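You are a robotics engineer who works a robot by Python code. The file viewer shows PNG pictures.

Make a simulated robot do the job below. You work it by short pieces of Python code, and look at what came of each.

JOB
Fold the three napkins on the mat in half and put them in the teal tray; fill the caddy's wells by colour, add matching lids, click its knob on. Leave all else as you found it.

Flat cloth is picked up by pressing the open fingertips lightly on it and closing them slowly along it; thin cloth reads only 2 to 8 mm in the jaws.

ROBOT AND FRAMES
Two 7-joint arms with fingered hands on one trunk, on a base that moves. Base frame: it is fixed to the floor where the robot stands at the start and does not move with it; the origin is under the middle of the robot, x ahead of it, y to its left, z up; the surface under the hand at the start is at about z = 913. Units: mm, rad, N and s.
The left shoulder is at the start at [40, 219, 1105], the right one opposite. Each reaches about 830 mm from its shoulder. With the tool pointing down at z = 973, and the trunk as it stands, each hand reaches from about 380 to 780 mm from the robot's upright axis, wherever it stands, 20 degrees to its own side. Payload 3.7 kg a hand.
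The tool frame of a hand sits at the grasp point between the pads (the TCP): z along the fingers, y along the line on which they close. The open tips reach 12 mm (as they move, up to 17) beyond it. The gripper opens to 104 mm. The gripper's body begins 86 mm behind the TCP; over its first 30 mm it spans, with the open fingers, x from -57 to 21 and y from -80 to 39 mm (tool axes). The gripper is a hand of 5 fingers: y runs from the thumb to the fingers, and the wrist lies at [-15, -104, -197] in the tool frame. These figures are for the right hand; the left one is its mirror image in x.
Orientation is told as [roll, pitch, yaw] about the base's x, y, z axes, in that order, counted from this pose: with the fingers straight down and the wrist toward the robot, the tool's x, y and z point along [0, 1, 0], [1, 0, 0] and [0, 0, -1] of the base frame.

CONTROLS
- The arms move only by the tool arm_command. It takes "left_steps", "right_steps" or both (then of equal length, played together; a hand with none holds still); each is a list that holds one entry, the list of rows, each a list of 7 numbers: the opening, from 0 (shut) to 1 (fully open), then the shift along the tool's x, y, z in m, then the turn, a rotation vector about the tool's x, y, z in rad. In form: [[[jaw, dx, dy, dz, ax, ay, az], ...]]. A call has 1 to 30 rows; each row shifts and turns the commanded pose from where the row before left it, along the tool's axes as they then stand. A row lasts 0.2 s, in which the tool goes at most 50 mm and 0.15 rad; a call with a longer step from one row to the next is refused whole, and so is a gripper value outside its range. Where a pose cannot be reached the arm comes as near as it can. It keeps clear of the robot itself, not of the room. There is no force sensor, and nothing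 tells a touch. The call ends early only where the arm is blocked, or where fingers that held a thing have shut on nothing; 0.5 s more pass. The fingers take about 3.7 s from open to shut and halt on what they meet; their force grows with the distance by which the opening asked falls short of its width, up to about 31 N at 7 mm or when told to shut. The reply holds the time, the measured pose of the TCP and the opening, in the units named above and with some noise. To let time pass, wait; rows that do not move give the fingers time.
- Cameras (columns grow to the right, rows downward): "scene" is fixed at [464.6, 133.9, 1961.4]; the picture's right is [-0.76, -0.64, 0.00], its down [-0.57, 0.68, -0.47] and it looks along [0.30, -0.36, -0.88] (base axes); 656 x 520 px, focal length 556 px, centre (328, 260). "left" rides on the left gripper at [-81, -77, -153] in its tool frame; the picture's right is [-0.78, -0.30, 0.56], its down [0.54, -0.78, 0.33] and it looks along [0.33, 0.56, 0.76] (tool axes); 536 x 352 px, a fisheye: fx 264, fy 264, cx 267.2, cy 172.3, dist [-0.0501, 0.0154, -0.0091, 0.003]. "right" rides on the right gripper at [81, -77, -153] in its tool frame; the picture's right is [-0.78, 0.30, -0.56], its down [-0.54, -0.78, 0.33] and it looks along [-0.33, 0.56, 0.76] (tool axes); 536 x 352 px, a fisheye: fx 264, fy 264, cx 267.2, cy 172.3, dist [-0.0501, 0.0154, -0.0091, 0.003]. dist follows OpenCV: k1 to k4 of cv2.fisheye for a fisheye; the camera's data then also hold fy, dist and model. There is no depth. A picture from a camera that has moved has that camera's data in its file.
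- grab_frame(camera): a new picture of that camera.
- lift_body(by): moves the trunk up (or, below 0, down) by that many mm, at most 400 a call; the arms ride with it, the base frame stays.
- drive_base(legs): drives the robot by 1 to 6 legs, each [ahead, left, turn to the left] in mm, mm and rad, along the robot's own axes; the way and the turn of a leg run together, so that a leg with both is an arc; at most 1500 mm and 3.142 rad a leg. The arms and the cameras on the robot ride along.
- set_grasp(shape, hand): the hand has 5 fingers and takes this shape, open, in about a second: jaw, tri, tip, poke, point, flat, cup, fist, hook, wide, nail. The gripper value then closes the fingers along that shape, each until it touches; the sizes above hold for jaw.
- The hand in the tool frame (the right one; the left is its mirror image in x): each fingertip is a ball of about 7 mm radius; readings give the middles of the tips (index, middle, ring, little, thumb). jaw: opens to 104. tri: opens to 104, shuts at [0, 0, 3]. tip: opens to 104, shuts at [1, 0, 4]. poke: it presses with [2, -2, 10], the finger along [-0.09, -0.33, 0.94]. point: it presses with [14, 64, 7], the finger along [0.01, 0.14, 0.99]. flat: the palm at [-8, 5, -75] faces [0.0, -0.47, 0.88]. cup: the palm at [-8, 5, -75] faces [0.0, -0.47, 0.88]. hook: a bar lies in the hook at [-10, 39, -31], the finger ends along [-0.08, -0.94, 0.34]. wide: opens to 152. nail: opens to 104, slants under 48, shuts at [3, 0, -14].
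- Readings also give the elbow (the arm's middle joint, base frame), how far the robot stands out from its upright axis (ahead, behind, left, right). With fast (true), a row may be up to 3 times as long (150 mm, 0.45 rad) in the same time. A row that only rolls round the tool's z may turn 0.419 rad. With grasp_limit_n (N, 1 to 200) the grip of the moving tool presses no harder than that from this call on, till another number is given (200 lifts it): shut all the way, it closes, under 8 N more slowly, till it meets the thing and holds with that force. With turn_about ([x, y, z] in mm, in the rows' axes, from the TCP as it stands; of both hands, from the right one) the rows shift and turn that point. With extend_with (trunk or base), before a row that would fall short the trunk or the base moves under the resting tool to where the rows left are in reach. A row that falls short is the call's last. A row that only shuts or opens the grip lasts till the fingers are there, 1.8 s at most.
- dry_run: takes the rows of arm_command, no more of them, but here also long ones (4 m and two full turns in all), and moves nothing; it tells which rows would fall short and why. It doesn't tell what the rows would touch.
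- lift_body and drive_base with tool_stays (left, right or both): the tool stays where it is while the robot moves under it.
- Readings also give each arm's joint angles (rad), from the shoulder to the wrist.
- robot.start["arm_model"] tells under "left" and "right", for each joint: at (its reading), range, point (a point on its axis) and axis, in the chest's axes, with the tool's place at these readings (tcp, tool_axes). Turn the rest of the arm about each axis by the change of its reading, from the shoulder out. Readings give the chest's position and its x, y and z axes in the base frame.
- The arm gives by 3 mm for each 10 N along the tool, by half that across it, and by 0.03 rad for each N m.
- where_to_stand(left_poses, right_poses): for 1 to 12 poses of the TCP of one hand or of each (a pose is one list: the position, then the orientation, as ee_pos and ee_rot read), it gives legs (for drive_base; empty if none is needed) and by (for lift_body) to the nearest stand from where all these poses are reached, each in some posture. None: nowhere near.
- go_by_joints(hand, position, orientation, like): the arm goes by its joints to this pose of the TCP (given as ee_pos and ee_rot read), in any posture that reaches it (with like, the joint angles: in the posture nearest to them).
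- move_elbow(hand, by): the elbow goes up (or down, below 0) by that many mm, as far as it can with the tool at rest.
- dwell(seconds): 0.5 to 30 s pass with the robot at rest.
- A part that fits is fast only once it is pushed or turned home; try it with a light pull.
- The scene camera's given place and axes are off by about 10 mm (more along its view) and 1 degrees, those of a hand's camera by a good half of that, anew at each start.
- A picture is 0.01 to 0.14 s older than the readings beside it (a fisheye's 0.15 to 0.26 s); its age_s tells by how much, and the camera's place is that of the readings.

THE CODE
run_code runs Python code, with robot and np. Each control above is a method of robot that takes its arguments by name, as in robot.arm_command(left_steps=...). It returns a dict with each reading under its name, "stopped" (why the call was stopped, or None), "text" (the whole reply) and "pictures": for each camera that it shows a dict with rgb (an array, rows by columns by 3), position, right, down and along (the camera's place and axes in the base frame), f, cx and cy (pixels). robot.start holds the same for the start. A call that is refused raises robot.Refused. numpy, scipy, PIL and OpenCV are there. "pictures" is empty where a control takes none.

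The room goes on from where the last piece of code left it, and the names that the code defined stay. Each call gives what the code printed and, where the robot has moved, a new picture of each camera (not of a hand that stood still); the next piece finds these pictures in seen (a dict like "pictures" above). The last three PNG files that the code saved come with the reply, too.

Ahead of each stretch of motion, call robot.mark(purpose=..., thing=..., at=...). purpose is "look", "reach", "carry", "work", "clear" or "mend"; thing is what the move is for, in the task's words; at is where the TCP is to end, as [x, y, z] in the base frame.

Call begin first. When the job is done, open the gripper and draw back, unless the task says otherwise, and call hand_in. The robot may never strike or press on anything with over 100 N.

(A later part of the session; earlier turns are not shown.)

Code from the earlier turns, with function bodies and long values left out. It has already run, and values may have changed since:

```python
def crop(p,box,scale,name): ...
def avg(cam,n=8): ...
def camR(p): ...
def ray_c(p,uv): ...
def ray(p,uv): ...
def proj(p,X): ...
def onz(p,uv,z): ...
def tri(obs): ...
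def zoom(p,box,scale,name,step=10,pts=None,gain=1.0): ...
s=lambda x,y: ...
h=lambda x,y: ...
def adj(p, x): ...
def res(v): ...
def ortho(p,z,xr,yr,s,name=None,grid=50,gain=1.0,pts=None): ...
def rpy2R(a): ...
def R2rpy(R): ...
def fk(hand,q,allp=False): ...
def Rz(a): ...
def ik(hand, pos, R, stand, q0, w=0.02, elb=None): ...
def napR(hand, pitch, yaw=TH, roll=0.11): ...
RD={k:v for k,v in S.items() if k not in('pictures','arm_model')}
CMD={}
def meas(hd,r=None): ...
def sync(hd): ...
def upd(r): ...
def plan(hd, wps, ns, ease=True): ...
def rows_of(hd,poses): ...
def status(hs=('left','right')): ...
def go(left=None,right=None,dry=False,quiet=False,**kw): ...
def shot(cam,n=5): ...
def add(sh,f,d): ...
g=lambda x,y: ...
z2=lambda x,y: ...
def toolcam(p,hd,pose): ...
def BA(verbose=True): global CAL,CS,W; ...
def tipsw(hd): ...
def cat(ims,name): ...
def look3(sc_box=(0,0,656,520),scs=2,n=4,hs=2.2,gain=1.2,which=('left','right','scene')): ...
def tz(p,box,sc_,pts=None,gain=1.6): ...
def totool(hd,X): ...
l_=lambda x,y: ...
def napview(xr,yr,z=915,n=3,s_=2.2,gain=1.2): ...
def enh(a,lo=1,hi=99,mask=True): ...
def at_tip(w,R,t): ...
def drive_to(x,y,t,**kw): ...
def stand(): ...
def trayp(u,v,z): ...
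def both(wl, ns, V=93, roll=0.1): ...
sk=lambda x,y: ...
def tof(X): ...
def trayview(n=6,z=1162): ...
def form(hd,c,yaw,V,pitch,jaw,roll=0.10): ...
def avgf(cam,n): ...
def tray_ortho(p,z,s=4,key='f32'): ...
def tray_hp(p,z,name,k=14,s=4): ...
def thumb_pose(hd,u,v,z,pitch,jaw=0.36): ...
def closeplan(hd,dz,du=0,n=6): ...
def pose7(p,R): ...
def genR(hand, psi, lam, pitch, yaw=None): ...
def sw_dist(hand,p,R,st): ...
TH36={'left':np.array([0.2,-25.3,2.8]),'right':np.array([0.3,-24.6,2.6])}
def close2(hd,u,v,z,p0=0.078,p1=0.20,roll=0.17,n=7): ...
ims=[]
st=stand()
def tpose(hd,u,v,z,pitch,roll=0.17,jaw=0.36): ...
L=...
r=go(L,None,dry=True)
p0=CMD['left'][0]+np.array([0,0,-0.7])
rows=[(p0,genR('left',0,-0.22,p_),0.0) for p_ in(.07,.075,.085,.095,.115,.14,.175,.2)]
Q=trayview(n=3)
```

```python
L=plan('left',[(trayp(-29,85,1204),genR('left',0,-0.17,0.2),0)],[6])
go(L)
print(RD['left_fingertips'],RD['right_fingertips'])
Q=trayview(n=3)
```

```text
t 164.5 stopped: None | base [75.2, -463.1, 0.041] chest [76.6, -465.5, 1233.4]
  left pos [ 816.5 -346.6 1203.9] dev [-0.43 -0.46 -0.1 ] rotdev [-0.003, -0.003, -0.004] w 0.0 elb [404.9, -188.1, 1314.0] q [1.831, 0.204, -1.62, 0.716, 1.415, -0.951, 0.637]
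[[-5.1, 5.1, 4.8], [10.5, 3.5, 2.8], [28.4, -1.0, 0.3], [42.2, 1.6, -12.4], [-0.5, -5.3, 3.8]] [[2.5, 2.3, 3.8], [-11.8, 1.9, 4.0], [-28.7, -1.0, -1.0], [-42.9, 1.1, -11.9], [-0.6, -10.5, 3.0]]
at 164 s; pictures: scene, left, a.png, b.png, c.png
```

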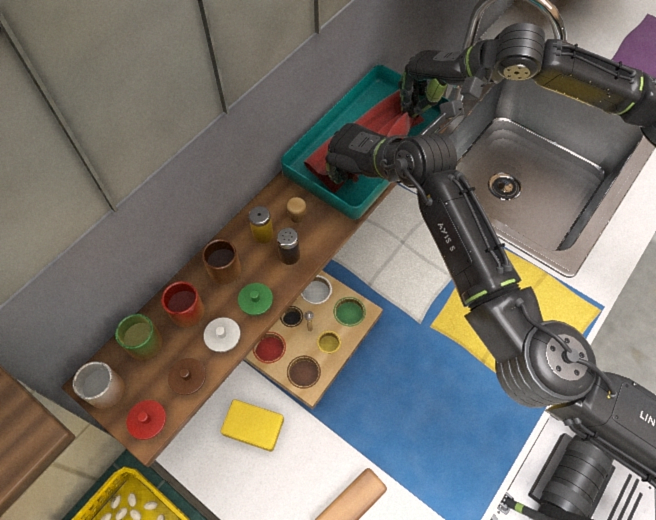

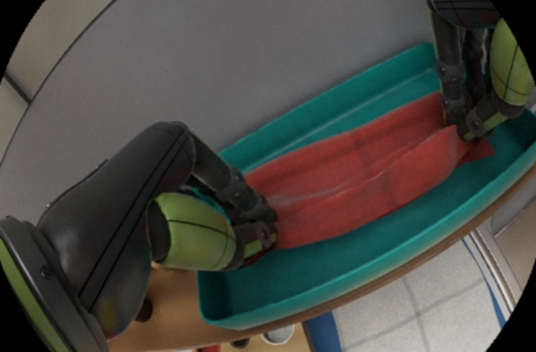

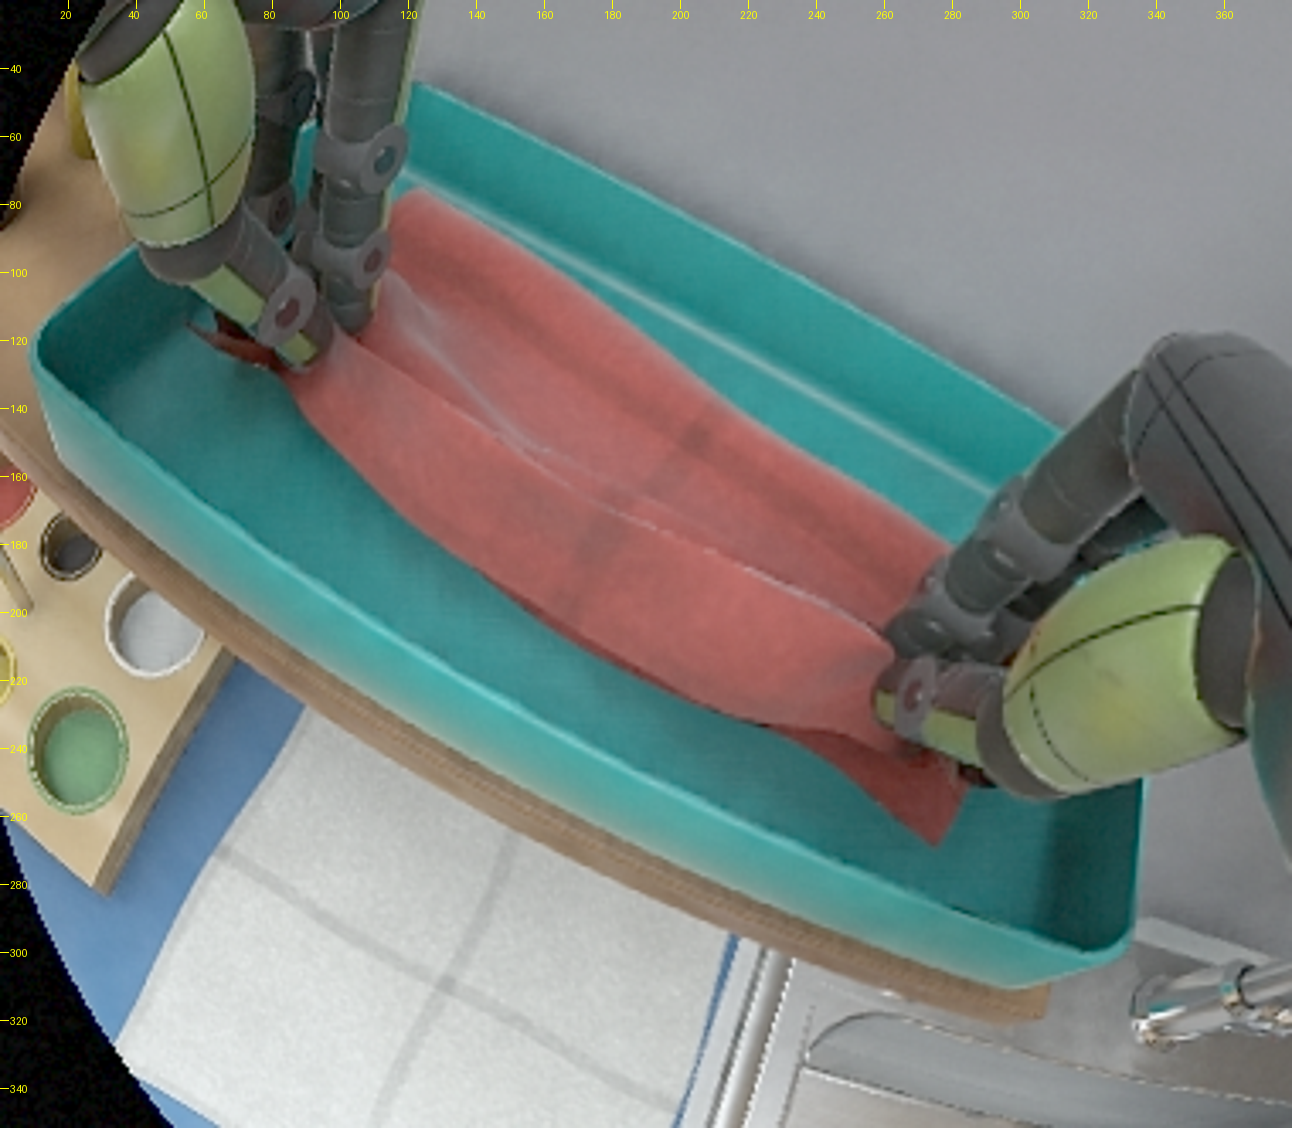

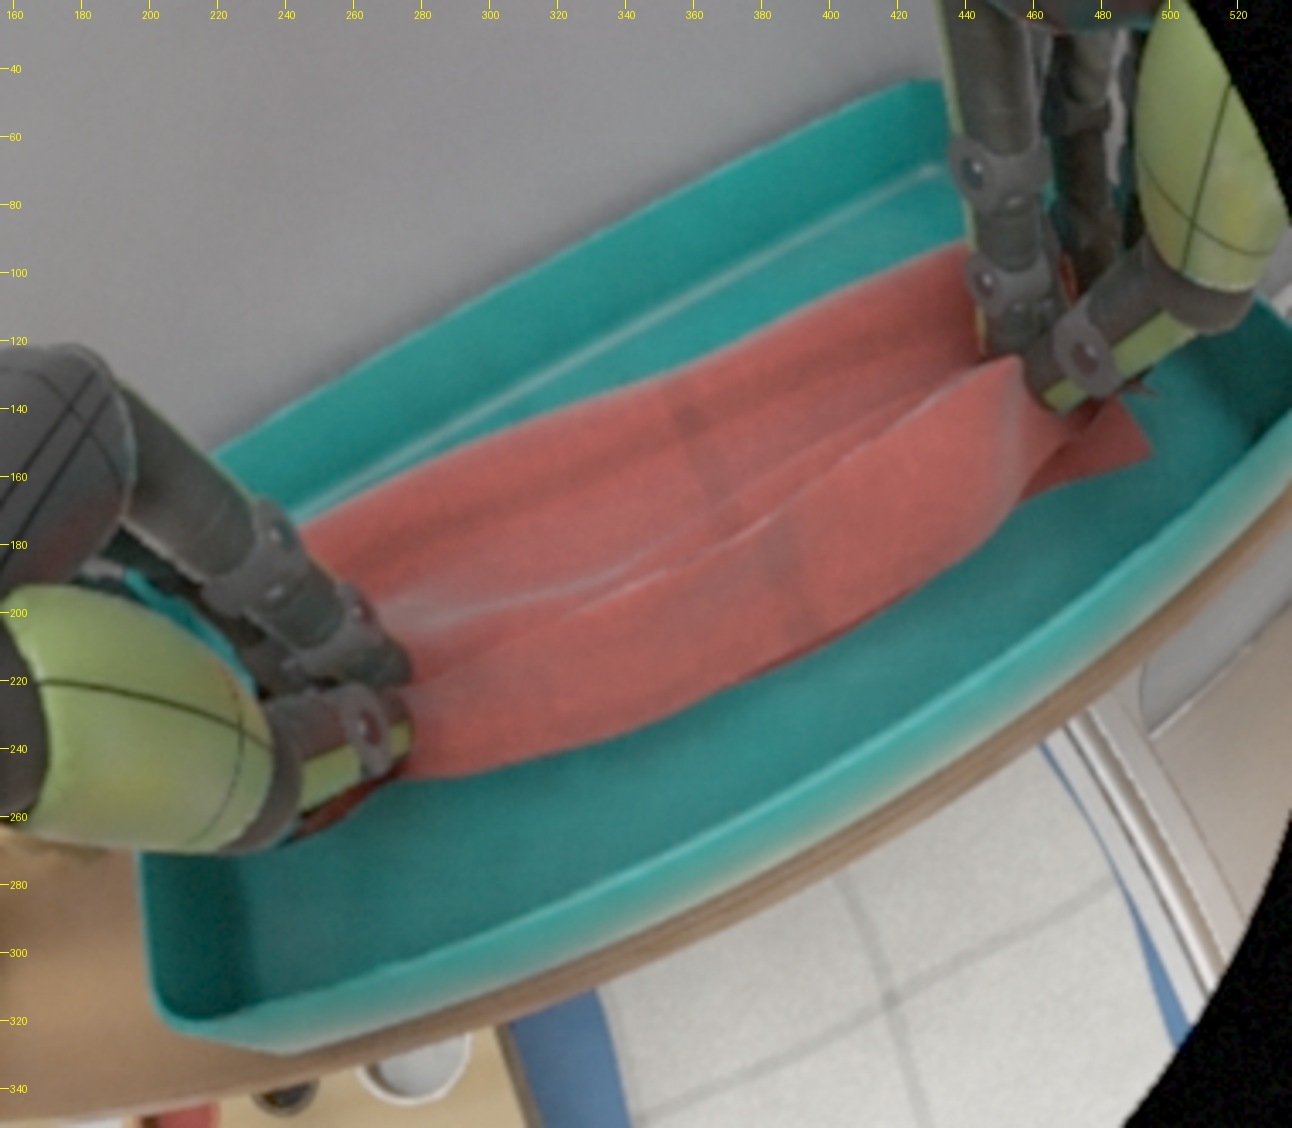

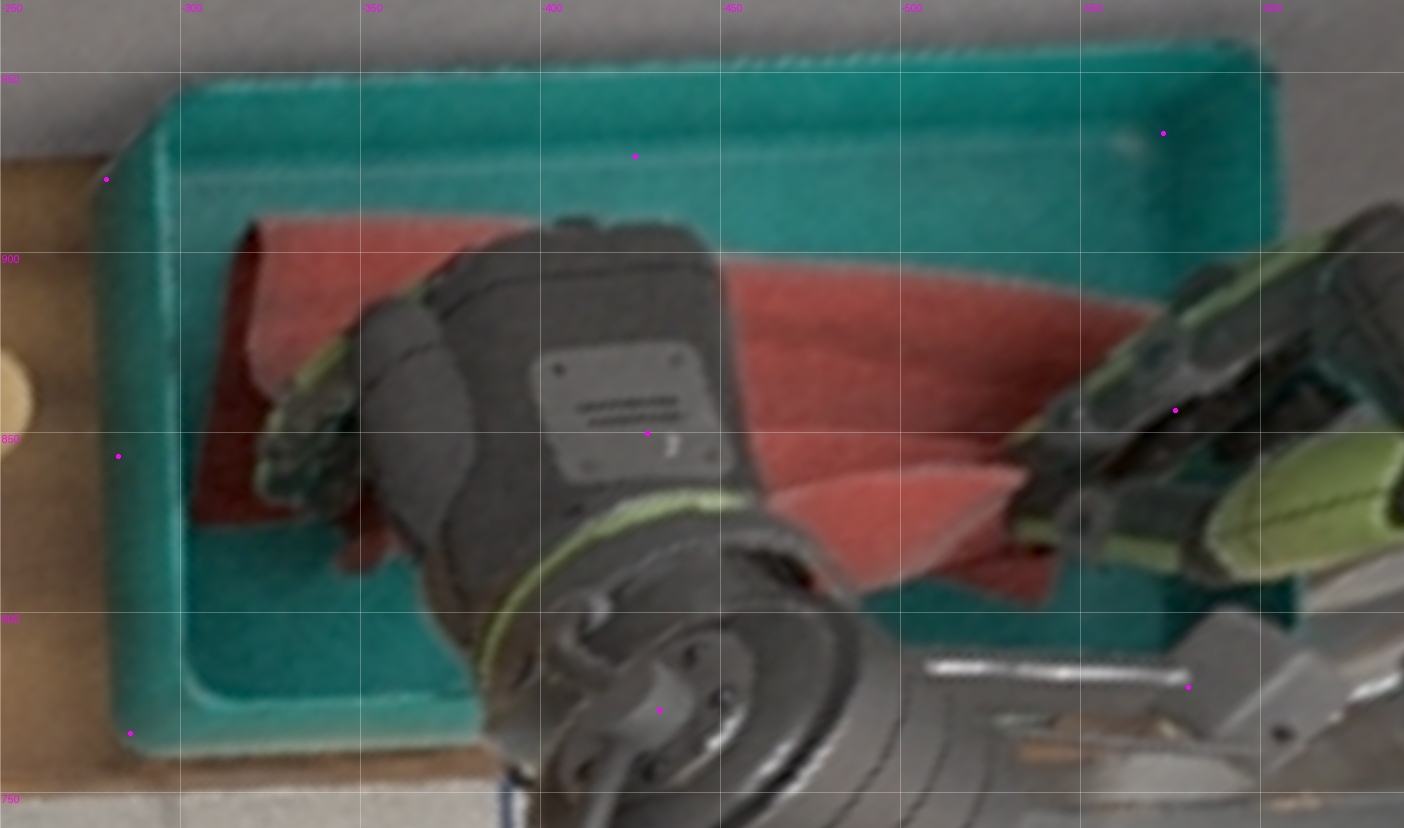

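```python
def both2(wl,ns,roll=0.17):
    # wl: (u,z,pitch,jaw,vl,vr)
    return [plan(hd,[(trayp(w[0],w[4] if hd=='left' else w[5],w[1]),genR(hd,0,-roll,w[2]),w[3]) for w in wl],ns) for hd in('left','right')]
robot.mark(purpose='mend',thing='red napkin',at=trayp(-60,0,1395).tolist())
L,R_=both2([(-20,1280,0.36,0,88,-85),(-58,1395,0.52,0,89,-89)],[6,9])
r=go(L,R_,dry=True)
if 'every row' in r['text']:
    go(L,R_)
    Q={c:shot(c,3) for c in('scene','right','left')}
    zoom(Q['right'],(0,20,380,352),3.2,'a.png',gain=1.7,step=20)
    zoom(Q['left'],(156,20,536,352),3.2,'b.png',gain=1.7,step=20)
    zoom(Q['scene'],(270,20,520,240),5,'c.png',gain=1.2,step=20)
```

```text
left 15 rows, max step 17.9 0.036
right 15 rows, max step 17.9 0.036
every row is in reach
left fingertips at the last pose, as now bent (base frame): [[794.0, -349.0, 1394.0], [792.0, -334.0, 1393.0], [788.0, -316.0, 1391.0], [784.0, -300.0, 1400.0], [784.0, -344.0, 1390.0]]
right fingertips at the last pose, as now bent (base frame): [[799.0, -517.0, 1394.0], [800.0, -531.0, 1392.0], [797.0, -549.0, 1391.0], [795.0, -566.0, 1400.0], [787.0, -521.0, 1388.0]]
t 167.7 stopped: None | base [75.2, -463.1, 0.041] chest [75.6, -465.4, 1233.8]
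  left pos [ 786.2 -344.2 1395.6] dev [-1.58 -0.79  0.6 ] rotdev [0.001, 0.003, -0.0] w 0.0 elb [365.2, -164.0, 1393.0] q [2.112, 0.286, -1.623, 0.89, 1.325, -0.941, 0.761]
  right pos [ 793.  -519.5 1396.1] dev [-2.53  1.74  1.1 ] rotdev [-0.001, 0.003, 0.001] w 0.0 elb [411.1, -727.9, 1354.2] q [1.937, 0.239, -1.194, 0.878, 0.993, -1.108, 0.674]
at 168 s; pictures: scene, right, left, a.png, b.png, c.png
```

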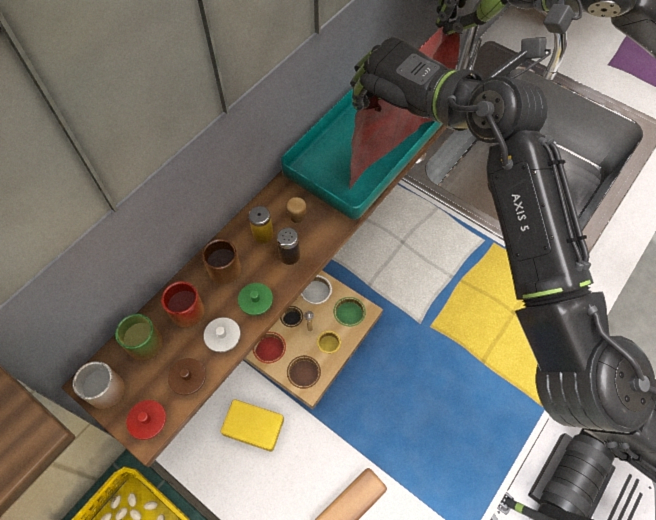

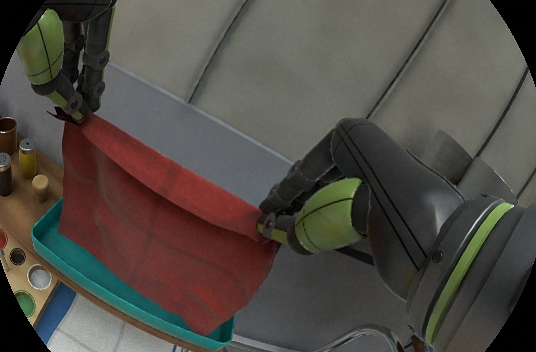

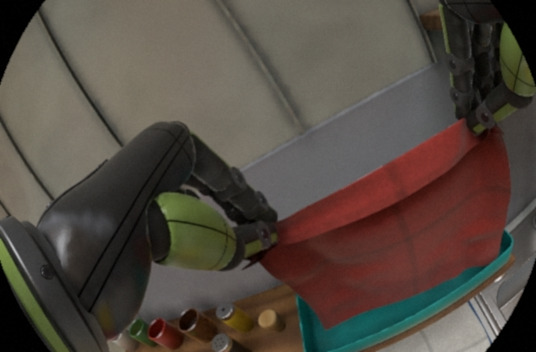

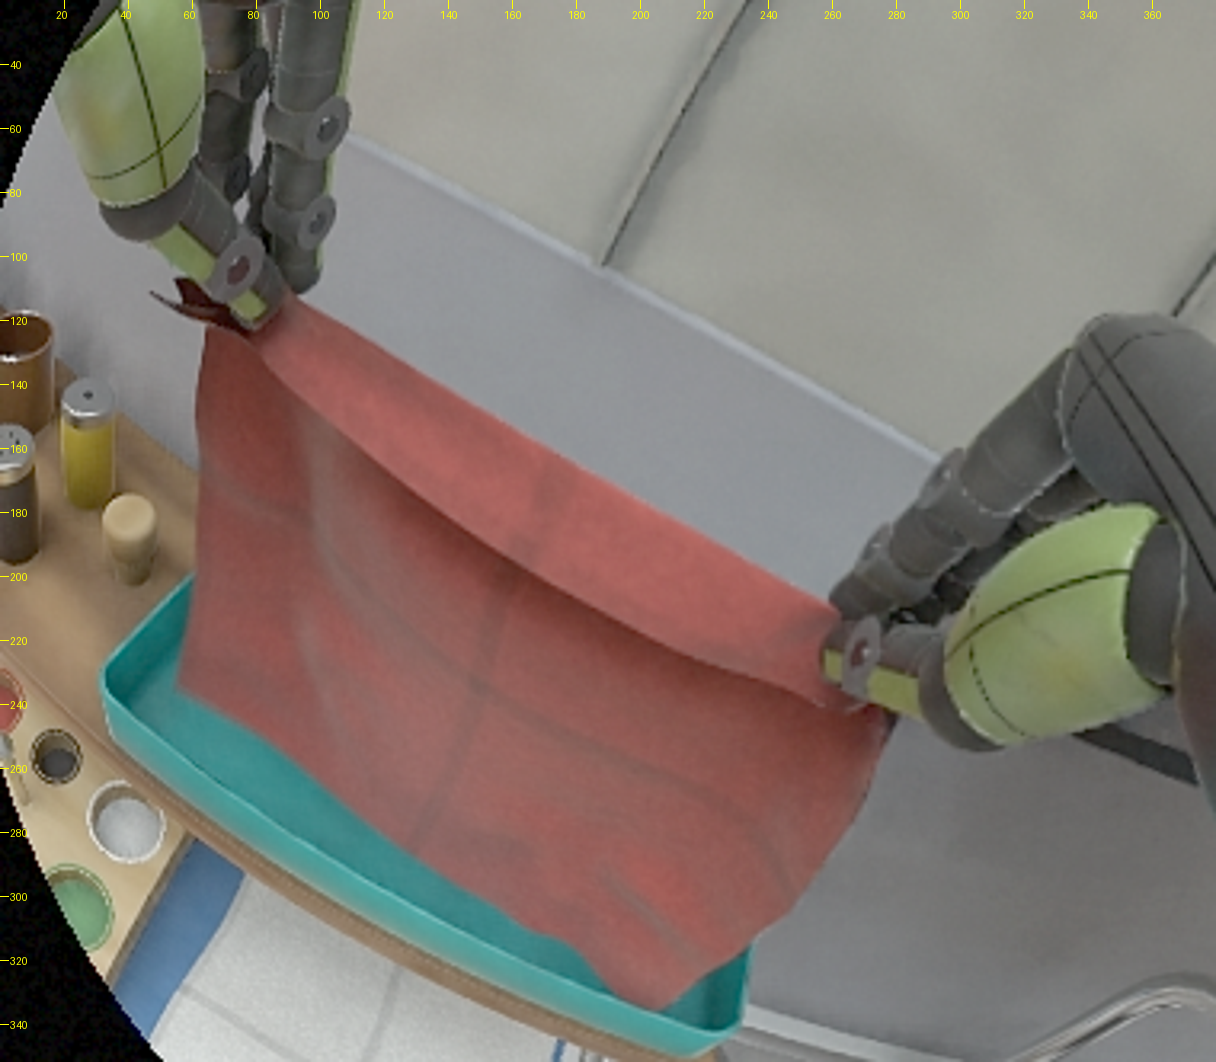

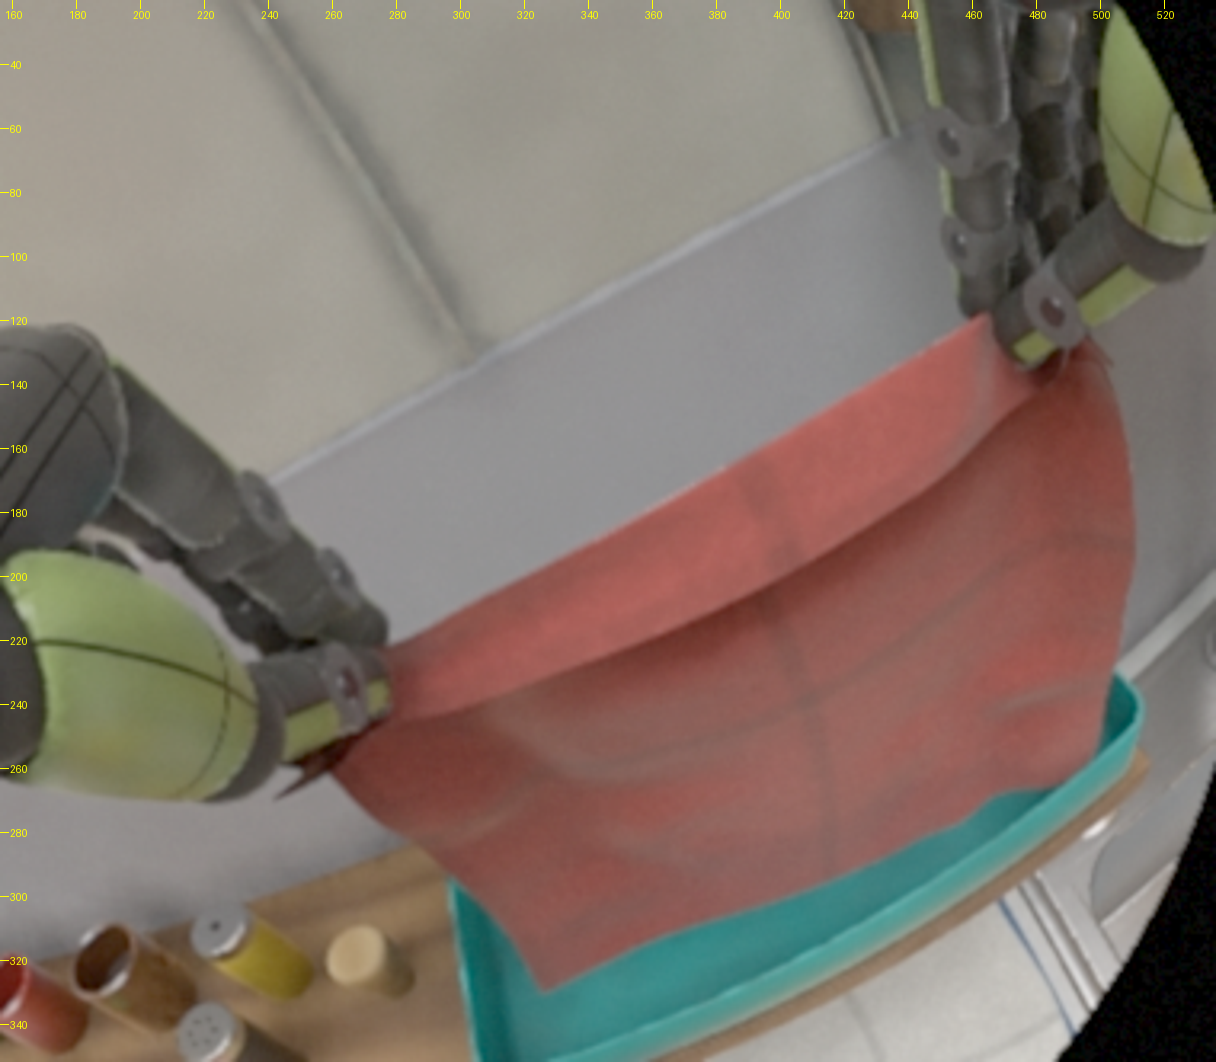

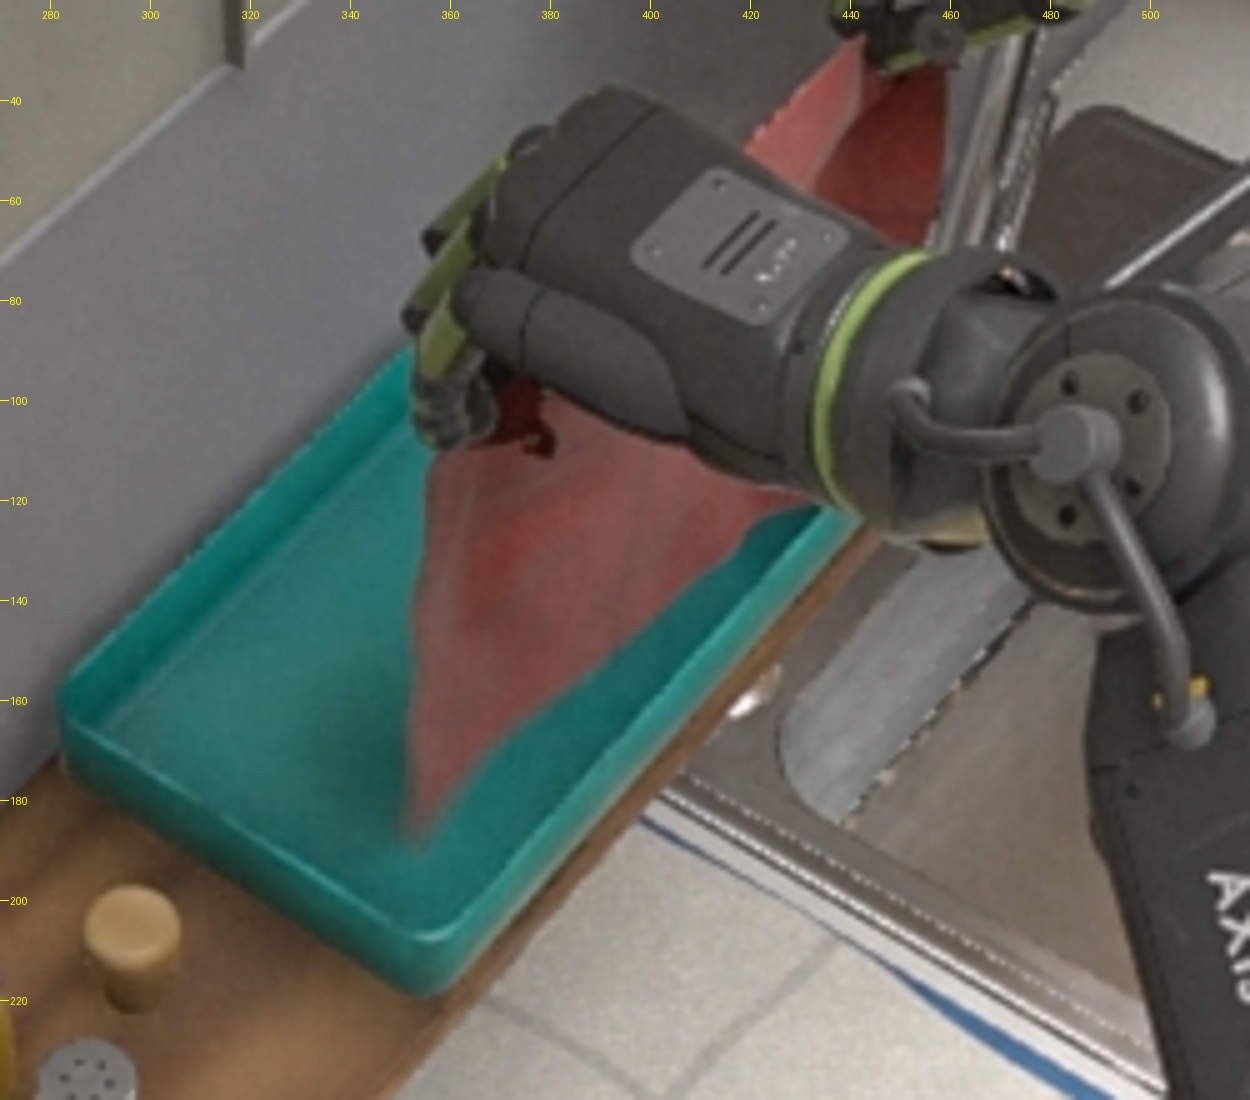

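```python
def T2(pr,pl,ps=None):
    obs=[(Q['right'],pr),(Q['left'],pl)]+([(Q['scene'],ps)] if ps else [])
    return tri(obs)
try:
  for nm,a,b,c in(('BL',(55.6,235.6),(326.3,330),(354,191)),('BR',(204.7,336.3),(498,259),None),('Bmid',(129,286.3),(416.3,293.4),None),('centre',(149.4,234.7),(409.1,238.8),None),('flap',(160,196),(404.4,198.8),None),('apex',(172.8,162.2),(388.8,163),None)):
    X=T2(a,b,c); print(nm,X if not isinstance(X,tuple) else (tof(X[0]),X[1:]), tof(X) if not isinstance(X,tuple) else '')
except Exception as e: print(e)
```

```text
BL (array([ -51.42,  118.84, 1189.51]), ([array([-0.3, -0.4]), array([1. , 1.7]), array([-1.1, -1.1])],)) 
BR (array([ -83.39, -113.24, 1197.45]), ([array([-1.1,  1.3]), array([-0.3, -1.8])],)) 
Bmid (array([ -48.76,   -3.56, 1176.56]), ([array([-0.2,  0.2]), array([-0. , -0.3])],)) 
centre (array([ -50.96,   -8.35, 1298.85]), ([array([-0.8,  1. ]), array([-0.3, -1.4])],)) 
flap (array([ -68.95,   -7.96, 1366.6 ]), ([array([-1. ,  1.3]), array([-0.5, -1.7])],)) 
apex (array([ -62.85,   -6.6 , 1395.53]), ([array([-0.6,  0.9]), array([-0.4, -1.1])],))
at 168 s; pictures: none, as the robot has not moved
```

```python
robot.mark(purpose='work',thing='red napkin',at=trayp(48,0,1266).tolist())
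L,R_=both2([(-54,1380,0.53,0,89,-89),(-40,1360,0.55,0,89,-89),(4,1313,0.64,0,89,-89),(46,1268,0.72,0,89,-89)],[3,3,6,6])
r=go(L,R_,dry=True)
def look3b(n=3):
    Q={c:shot(c,n) for c in('scene','right','left')}
    zoom(Q['right'],(0,20,380,352),3.2,'a.png',gain=1.7,step=20)
    zoom(Q['left'],(156,20,536,352),3.2,'b.png',gain=1.7,step=20)
    ortho(Q['scene'],1162,(740,970),(-640,-250),3.4,'c.png',gain=1.3,pts=[trayp(u,v,0) for u in(-77,0,77) for v in(-147,0,147)])
    return Q
if 'every row' in r['text']:
    go(L,R_); Q=look3b()
```

```text
left 18 rows, max step 13.4 0.018
right 18 rows, max step 13.4 0.018
every row is in reach
left fingertips at the last pose, as now bent (base frame): [[898.0, -344.0, 1269.0], [896.0, -329.0, 1267.0], [893.0, -311.0, 1264.0], [887.0, -296.0, 1273.0], [889.0, -340.0, 1262.0]]
right fingertips at the last pose, as now bent (base frame): [[903.0, -513.0, 1268.0], [906.0, -526.0, 1265.0], [903.0, -544.0, 1265.0], [899.0, -561.0, 1273.0], [894.0, -516.0, 1260.0]]
t 172.4 stopped: None | base [75.2, -463.1, 0.041] chest [76.8, -465.5, 1233.4]
  left pos [ 892.4 -340.4 1268.9] dev [ 0.71 -1.52  0.9 ] rotdev [-0.002, -0.004, -0.002] w 0.0 elb [408.0, -196.1, 1305.9] q [1.81, 0.178, -1.714, 0.656, 0.97, -0.459, 0.965]
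  right pos [ 899.3 -515.7 1270.2] dev [-0.13  1.02  2.2 ] rotdev [0.001, 0.001, -0.003] w 0.0 elb [435.0, -697.0, 1273.9] q [1.679, 0.145, -1.274, 0.637, 0.73, -0.574, 0.77]
at 172 s; pictures: scene, right, left, a.png, b.png, c.png
```

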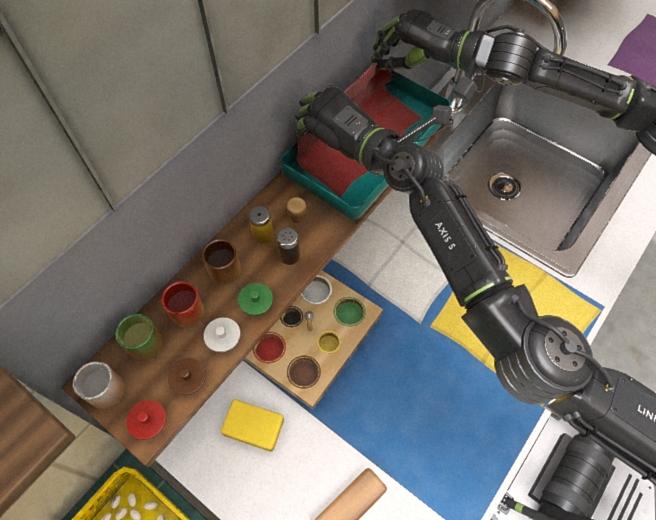

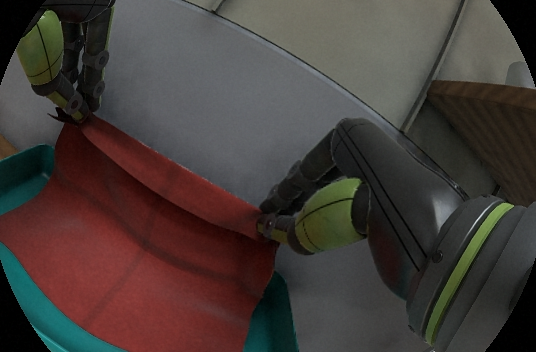

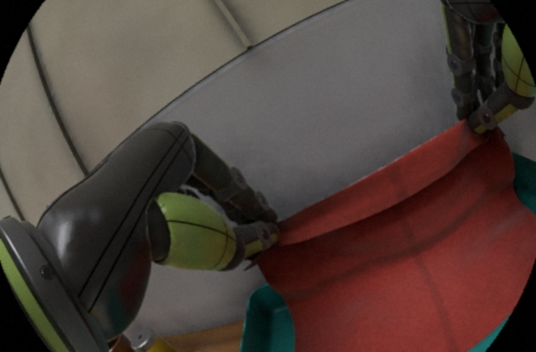

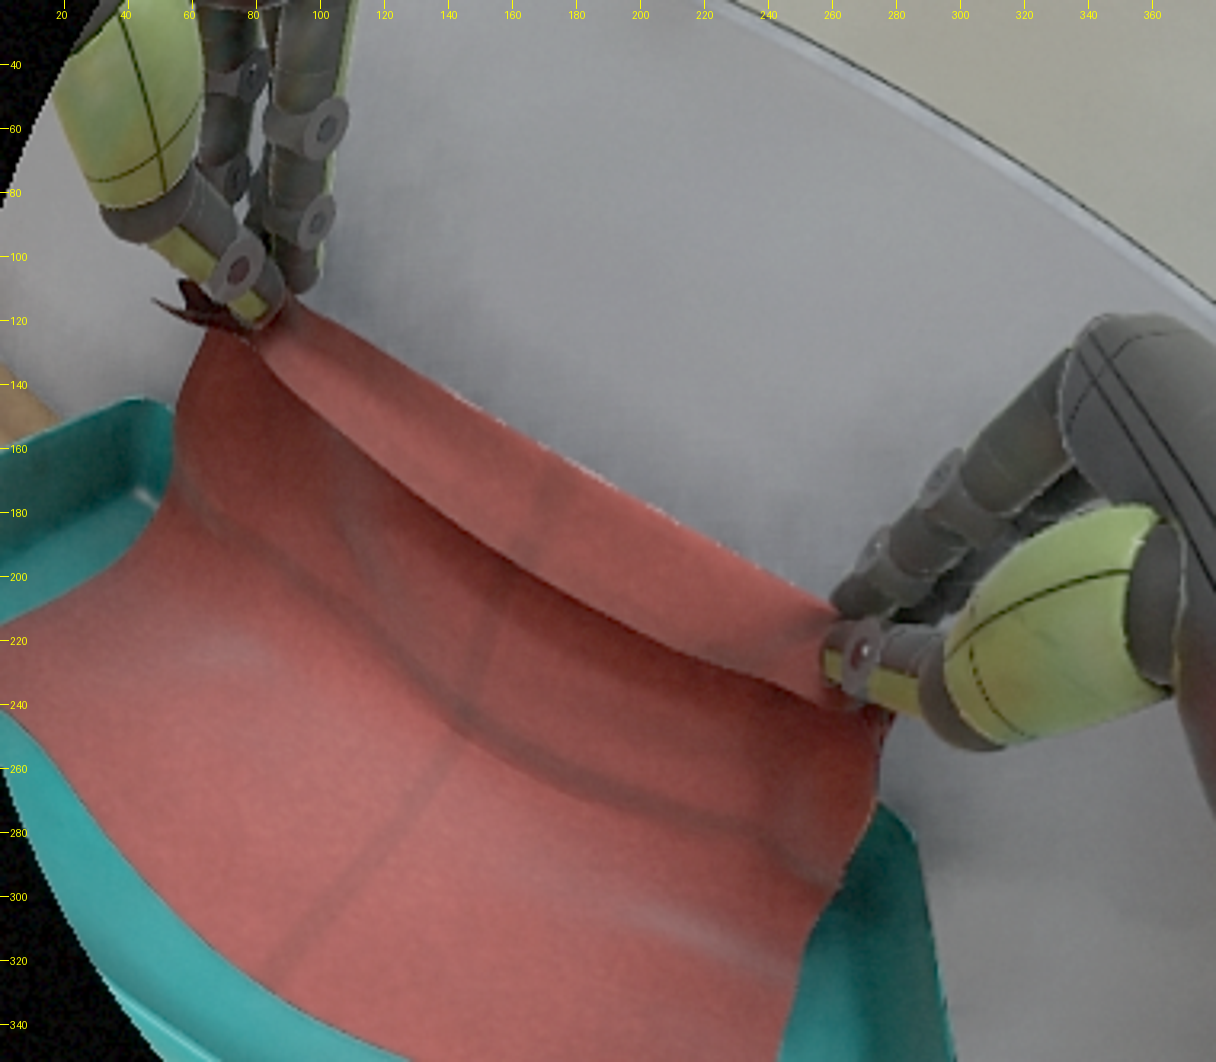

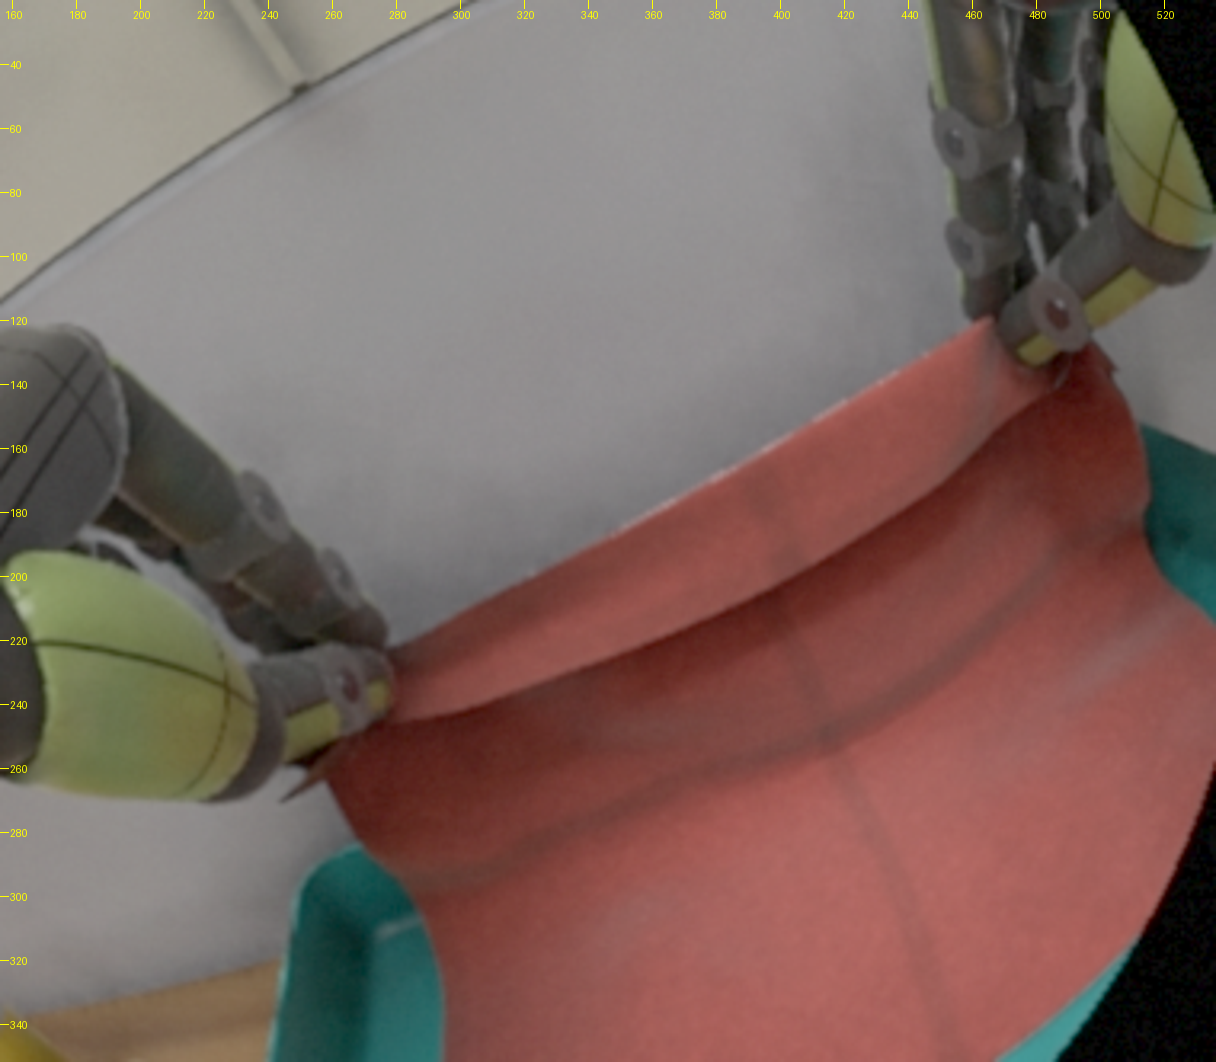

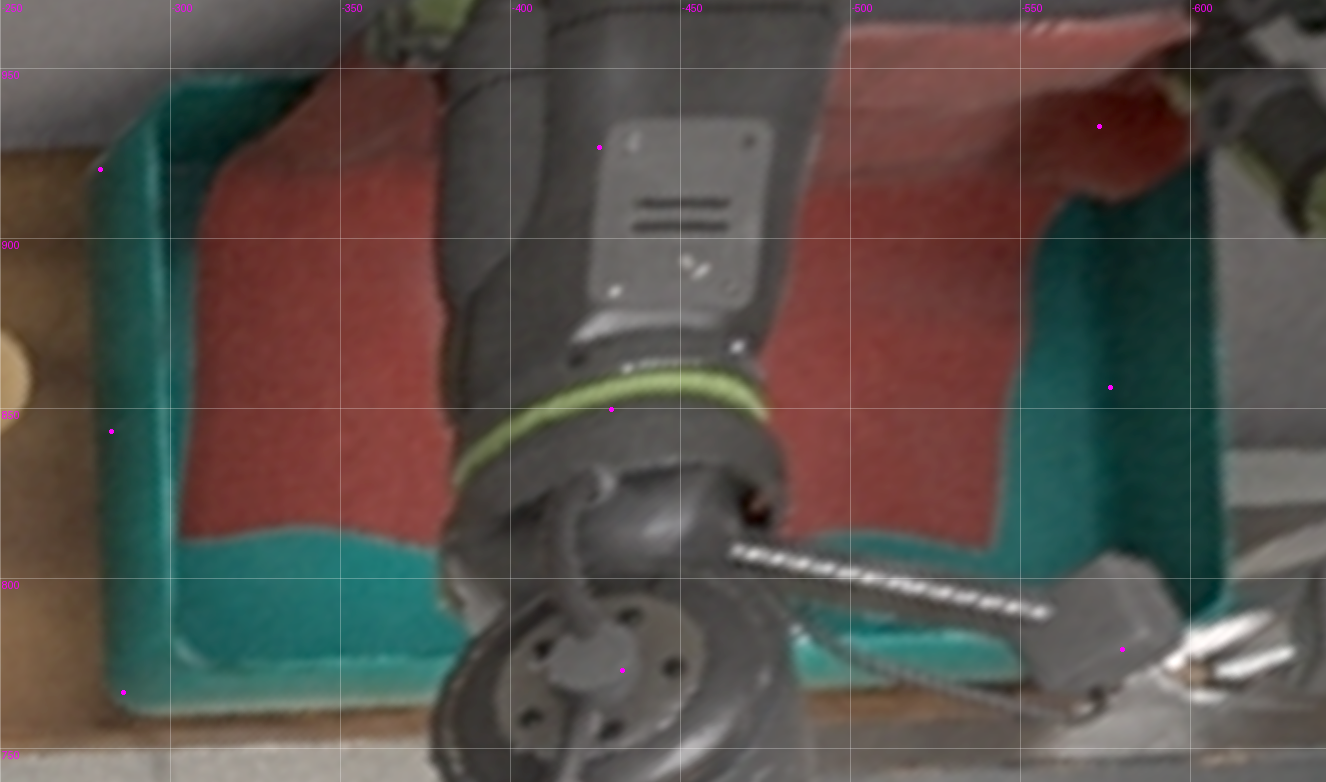

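```python
robot.mark(purpose='work',thing='red napkin',at=trayp(-8,4,1200).tolist())
def both3(wl,ns):
    # wl: (uL,uR,z,pitch,jaw,vl,vr,roll)
    return [plan(hd,[(trayp(w[0] if hd=='left' else w[1],w[5] if hd=='left' else w[6],w[2]+(0 if hd=='left' else 1.5)),genR(hd,0,-w[7],w[3]),w[4]) for w in wl],ns) for hd in('left','right')]
L,R_=both3([(26,22,1246,0.58,0,91,-87,0.14),(0,-10,1204,0.40,0,93,-85,0.11)],[4,6])
r=go(L,R_,dry=True)
if 'every row' in r['text']:
    go(L,R_); Q=look3b()
```

```text
left 10 rows, max step 10.8 0.047
right 10 rows, max step 11.6 0.047
every row is in reach
left fingertips at the last pose, as now bent (base frame): [[852.0, -341.0, 1202.0], [849.0, -327.0, 1202.0], [844.0, -309.0, 1201.0], [841.0, -294.0, 1212.0], [841.0, -338.0, 1200.0]]
right fingertips at the last pose, as now bent (base frame): [[846.0, -512.0, 1204.0], [848.0, -525.0, 1202.0], [845.0, -543.0, 1203.0], [843.0, -559.0, 1213.0], [835.0, -515.0, 1200.0]]
t 174.8 stopped: None | base [75.2, -463.1, 0.041] chest [76.5, -465.5, 1233.7]
  left pos [ 845.1 -338.1 1204.8] dev [-0.46 -1.21  0.8 ] rotdev [-0.004, -0.005, -0.006] w 0.0 elb [404.2, -180.1, 1311.0] q [1.829, 0.23, -1.733, 0.801, 1.225, -0.752, 0.815]
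  right pos [ 842.7 -513.9 1207. ] dev [-0.61  1.25  1.5 ] rotdev [0.003, -0.005, -0.0] w 0.0 elb [433.9, -720.0, 1269.9] q [1.669, 0.216, -1.311, 0.857, 0.878, -0.939, 0.768]
at 175 s; pictures: scene, right, left, a.png, b.png, c.png
```

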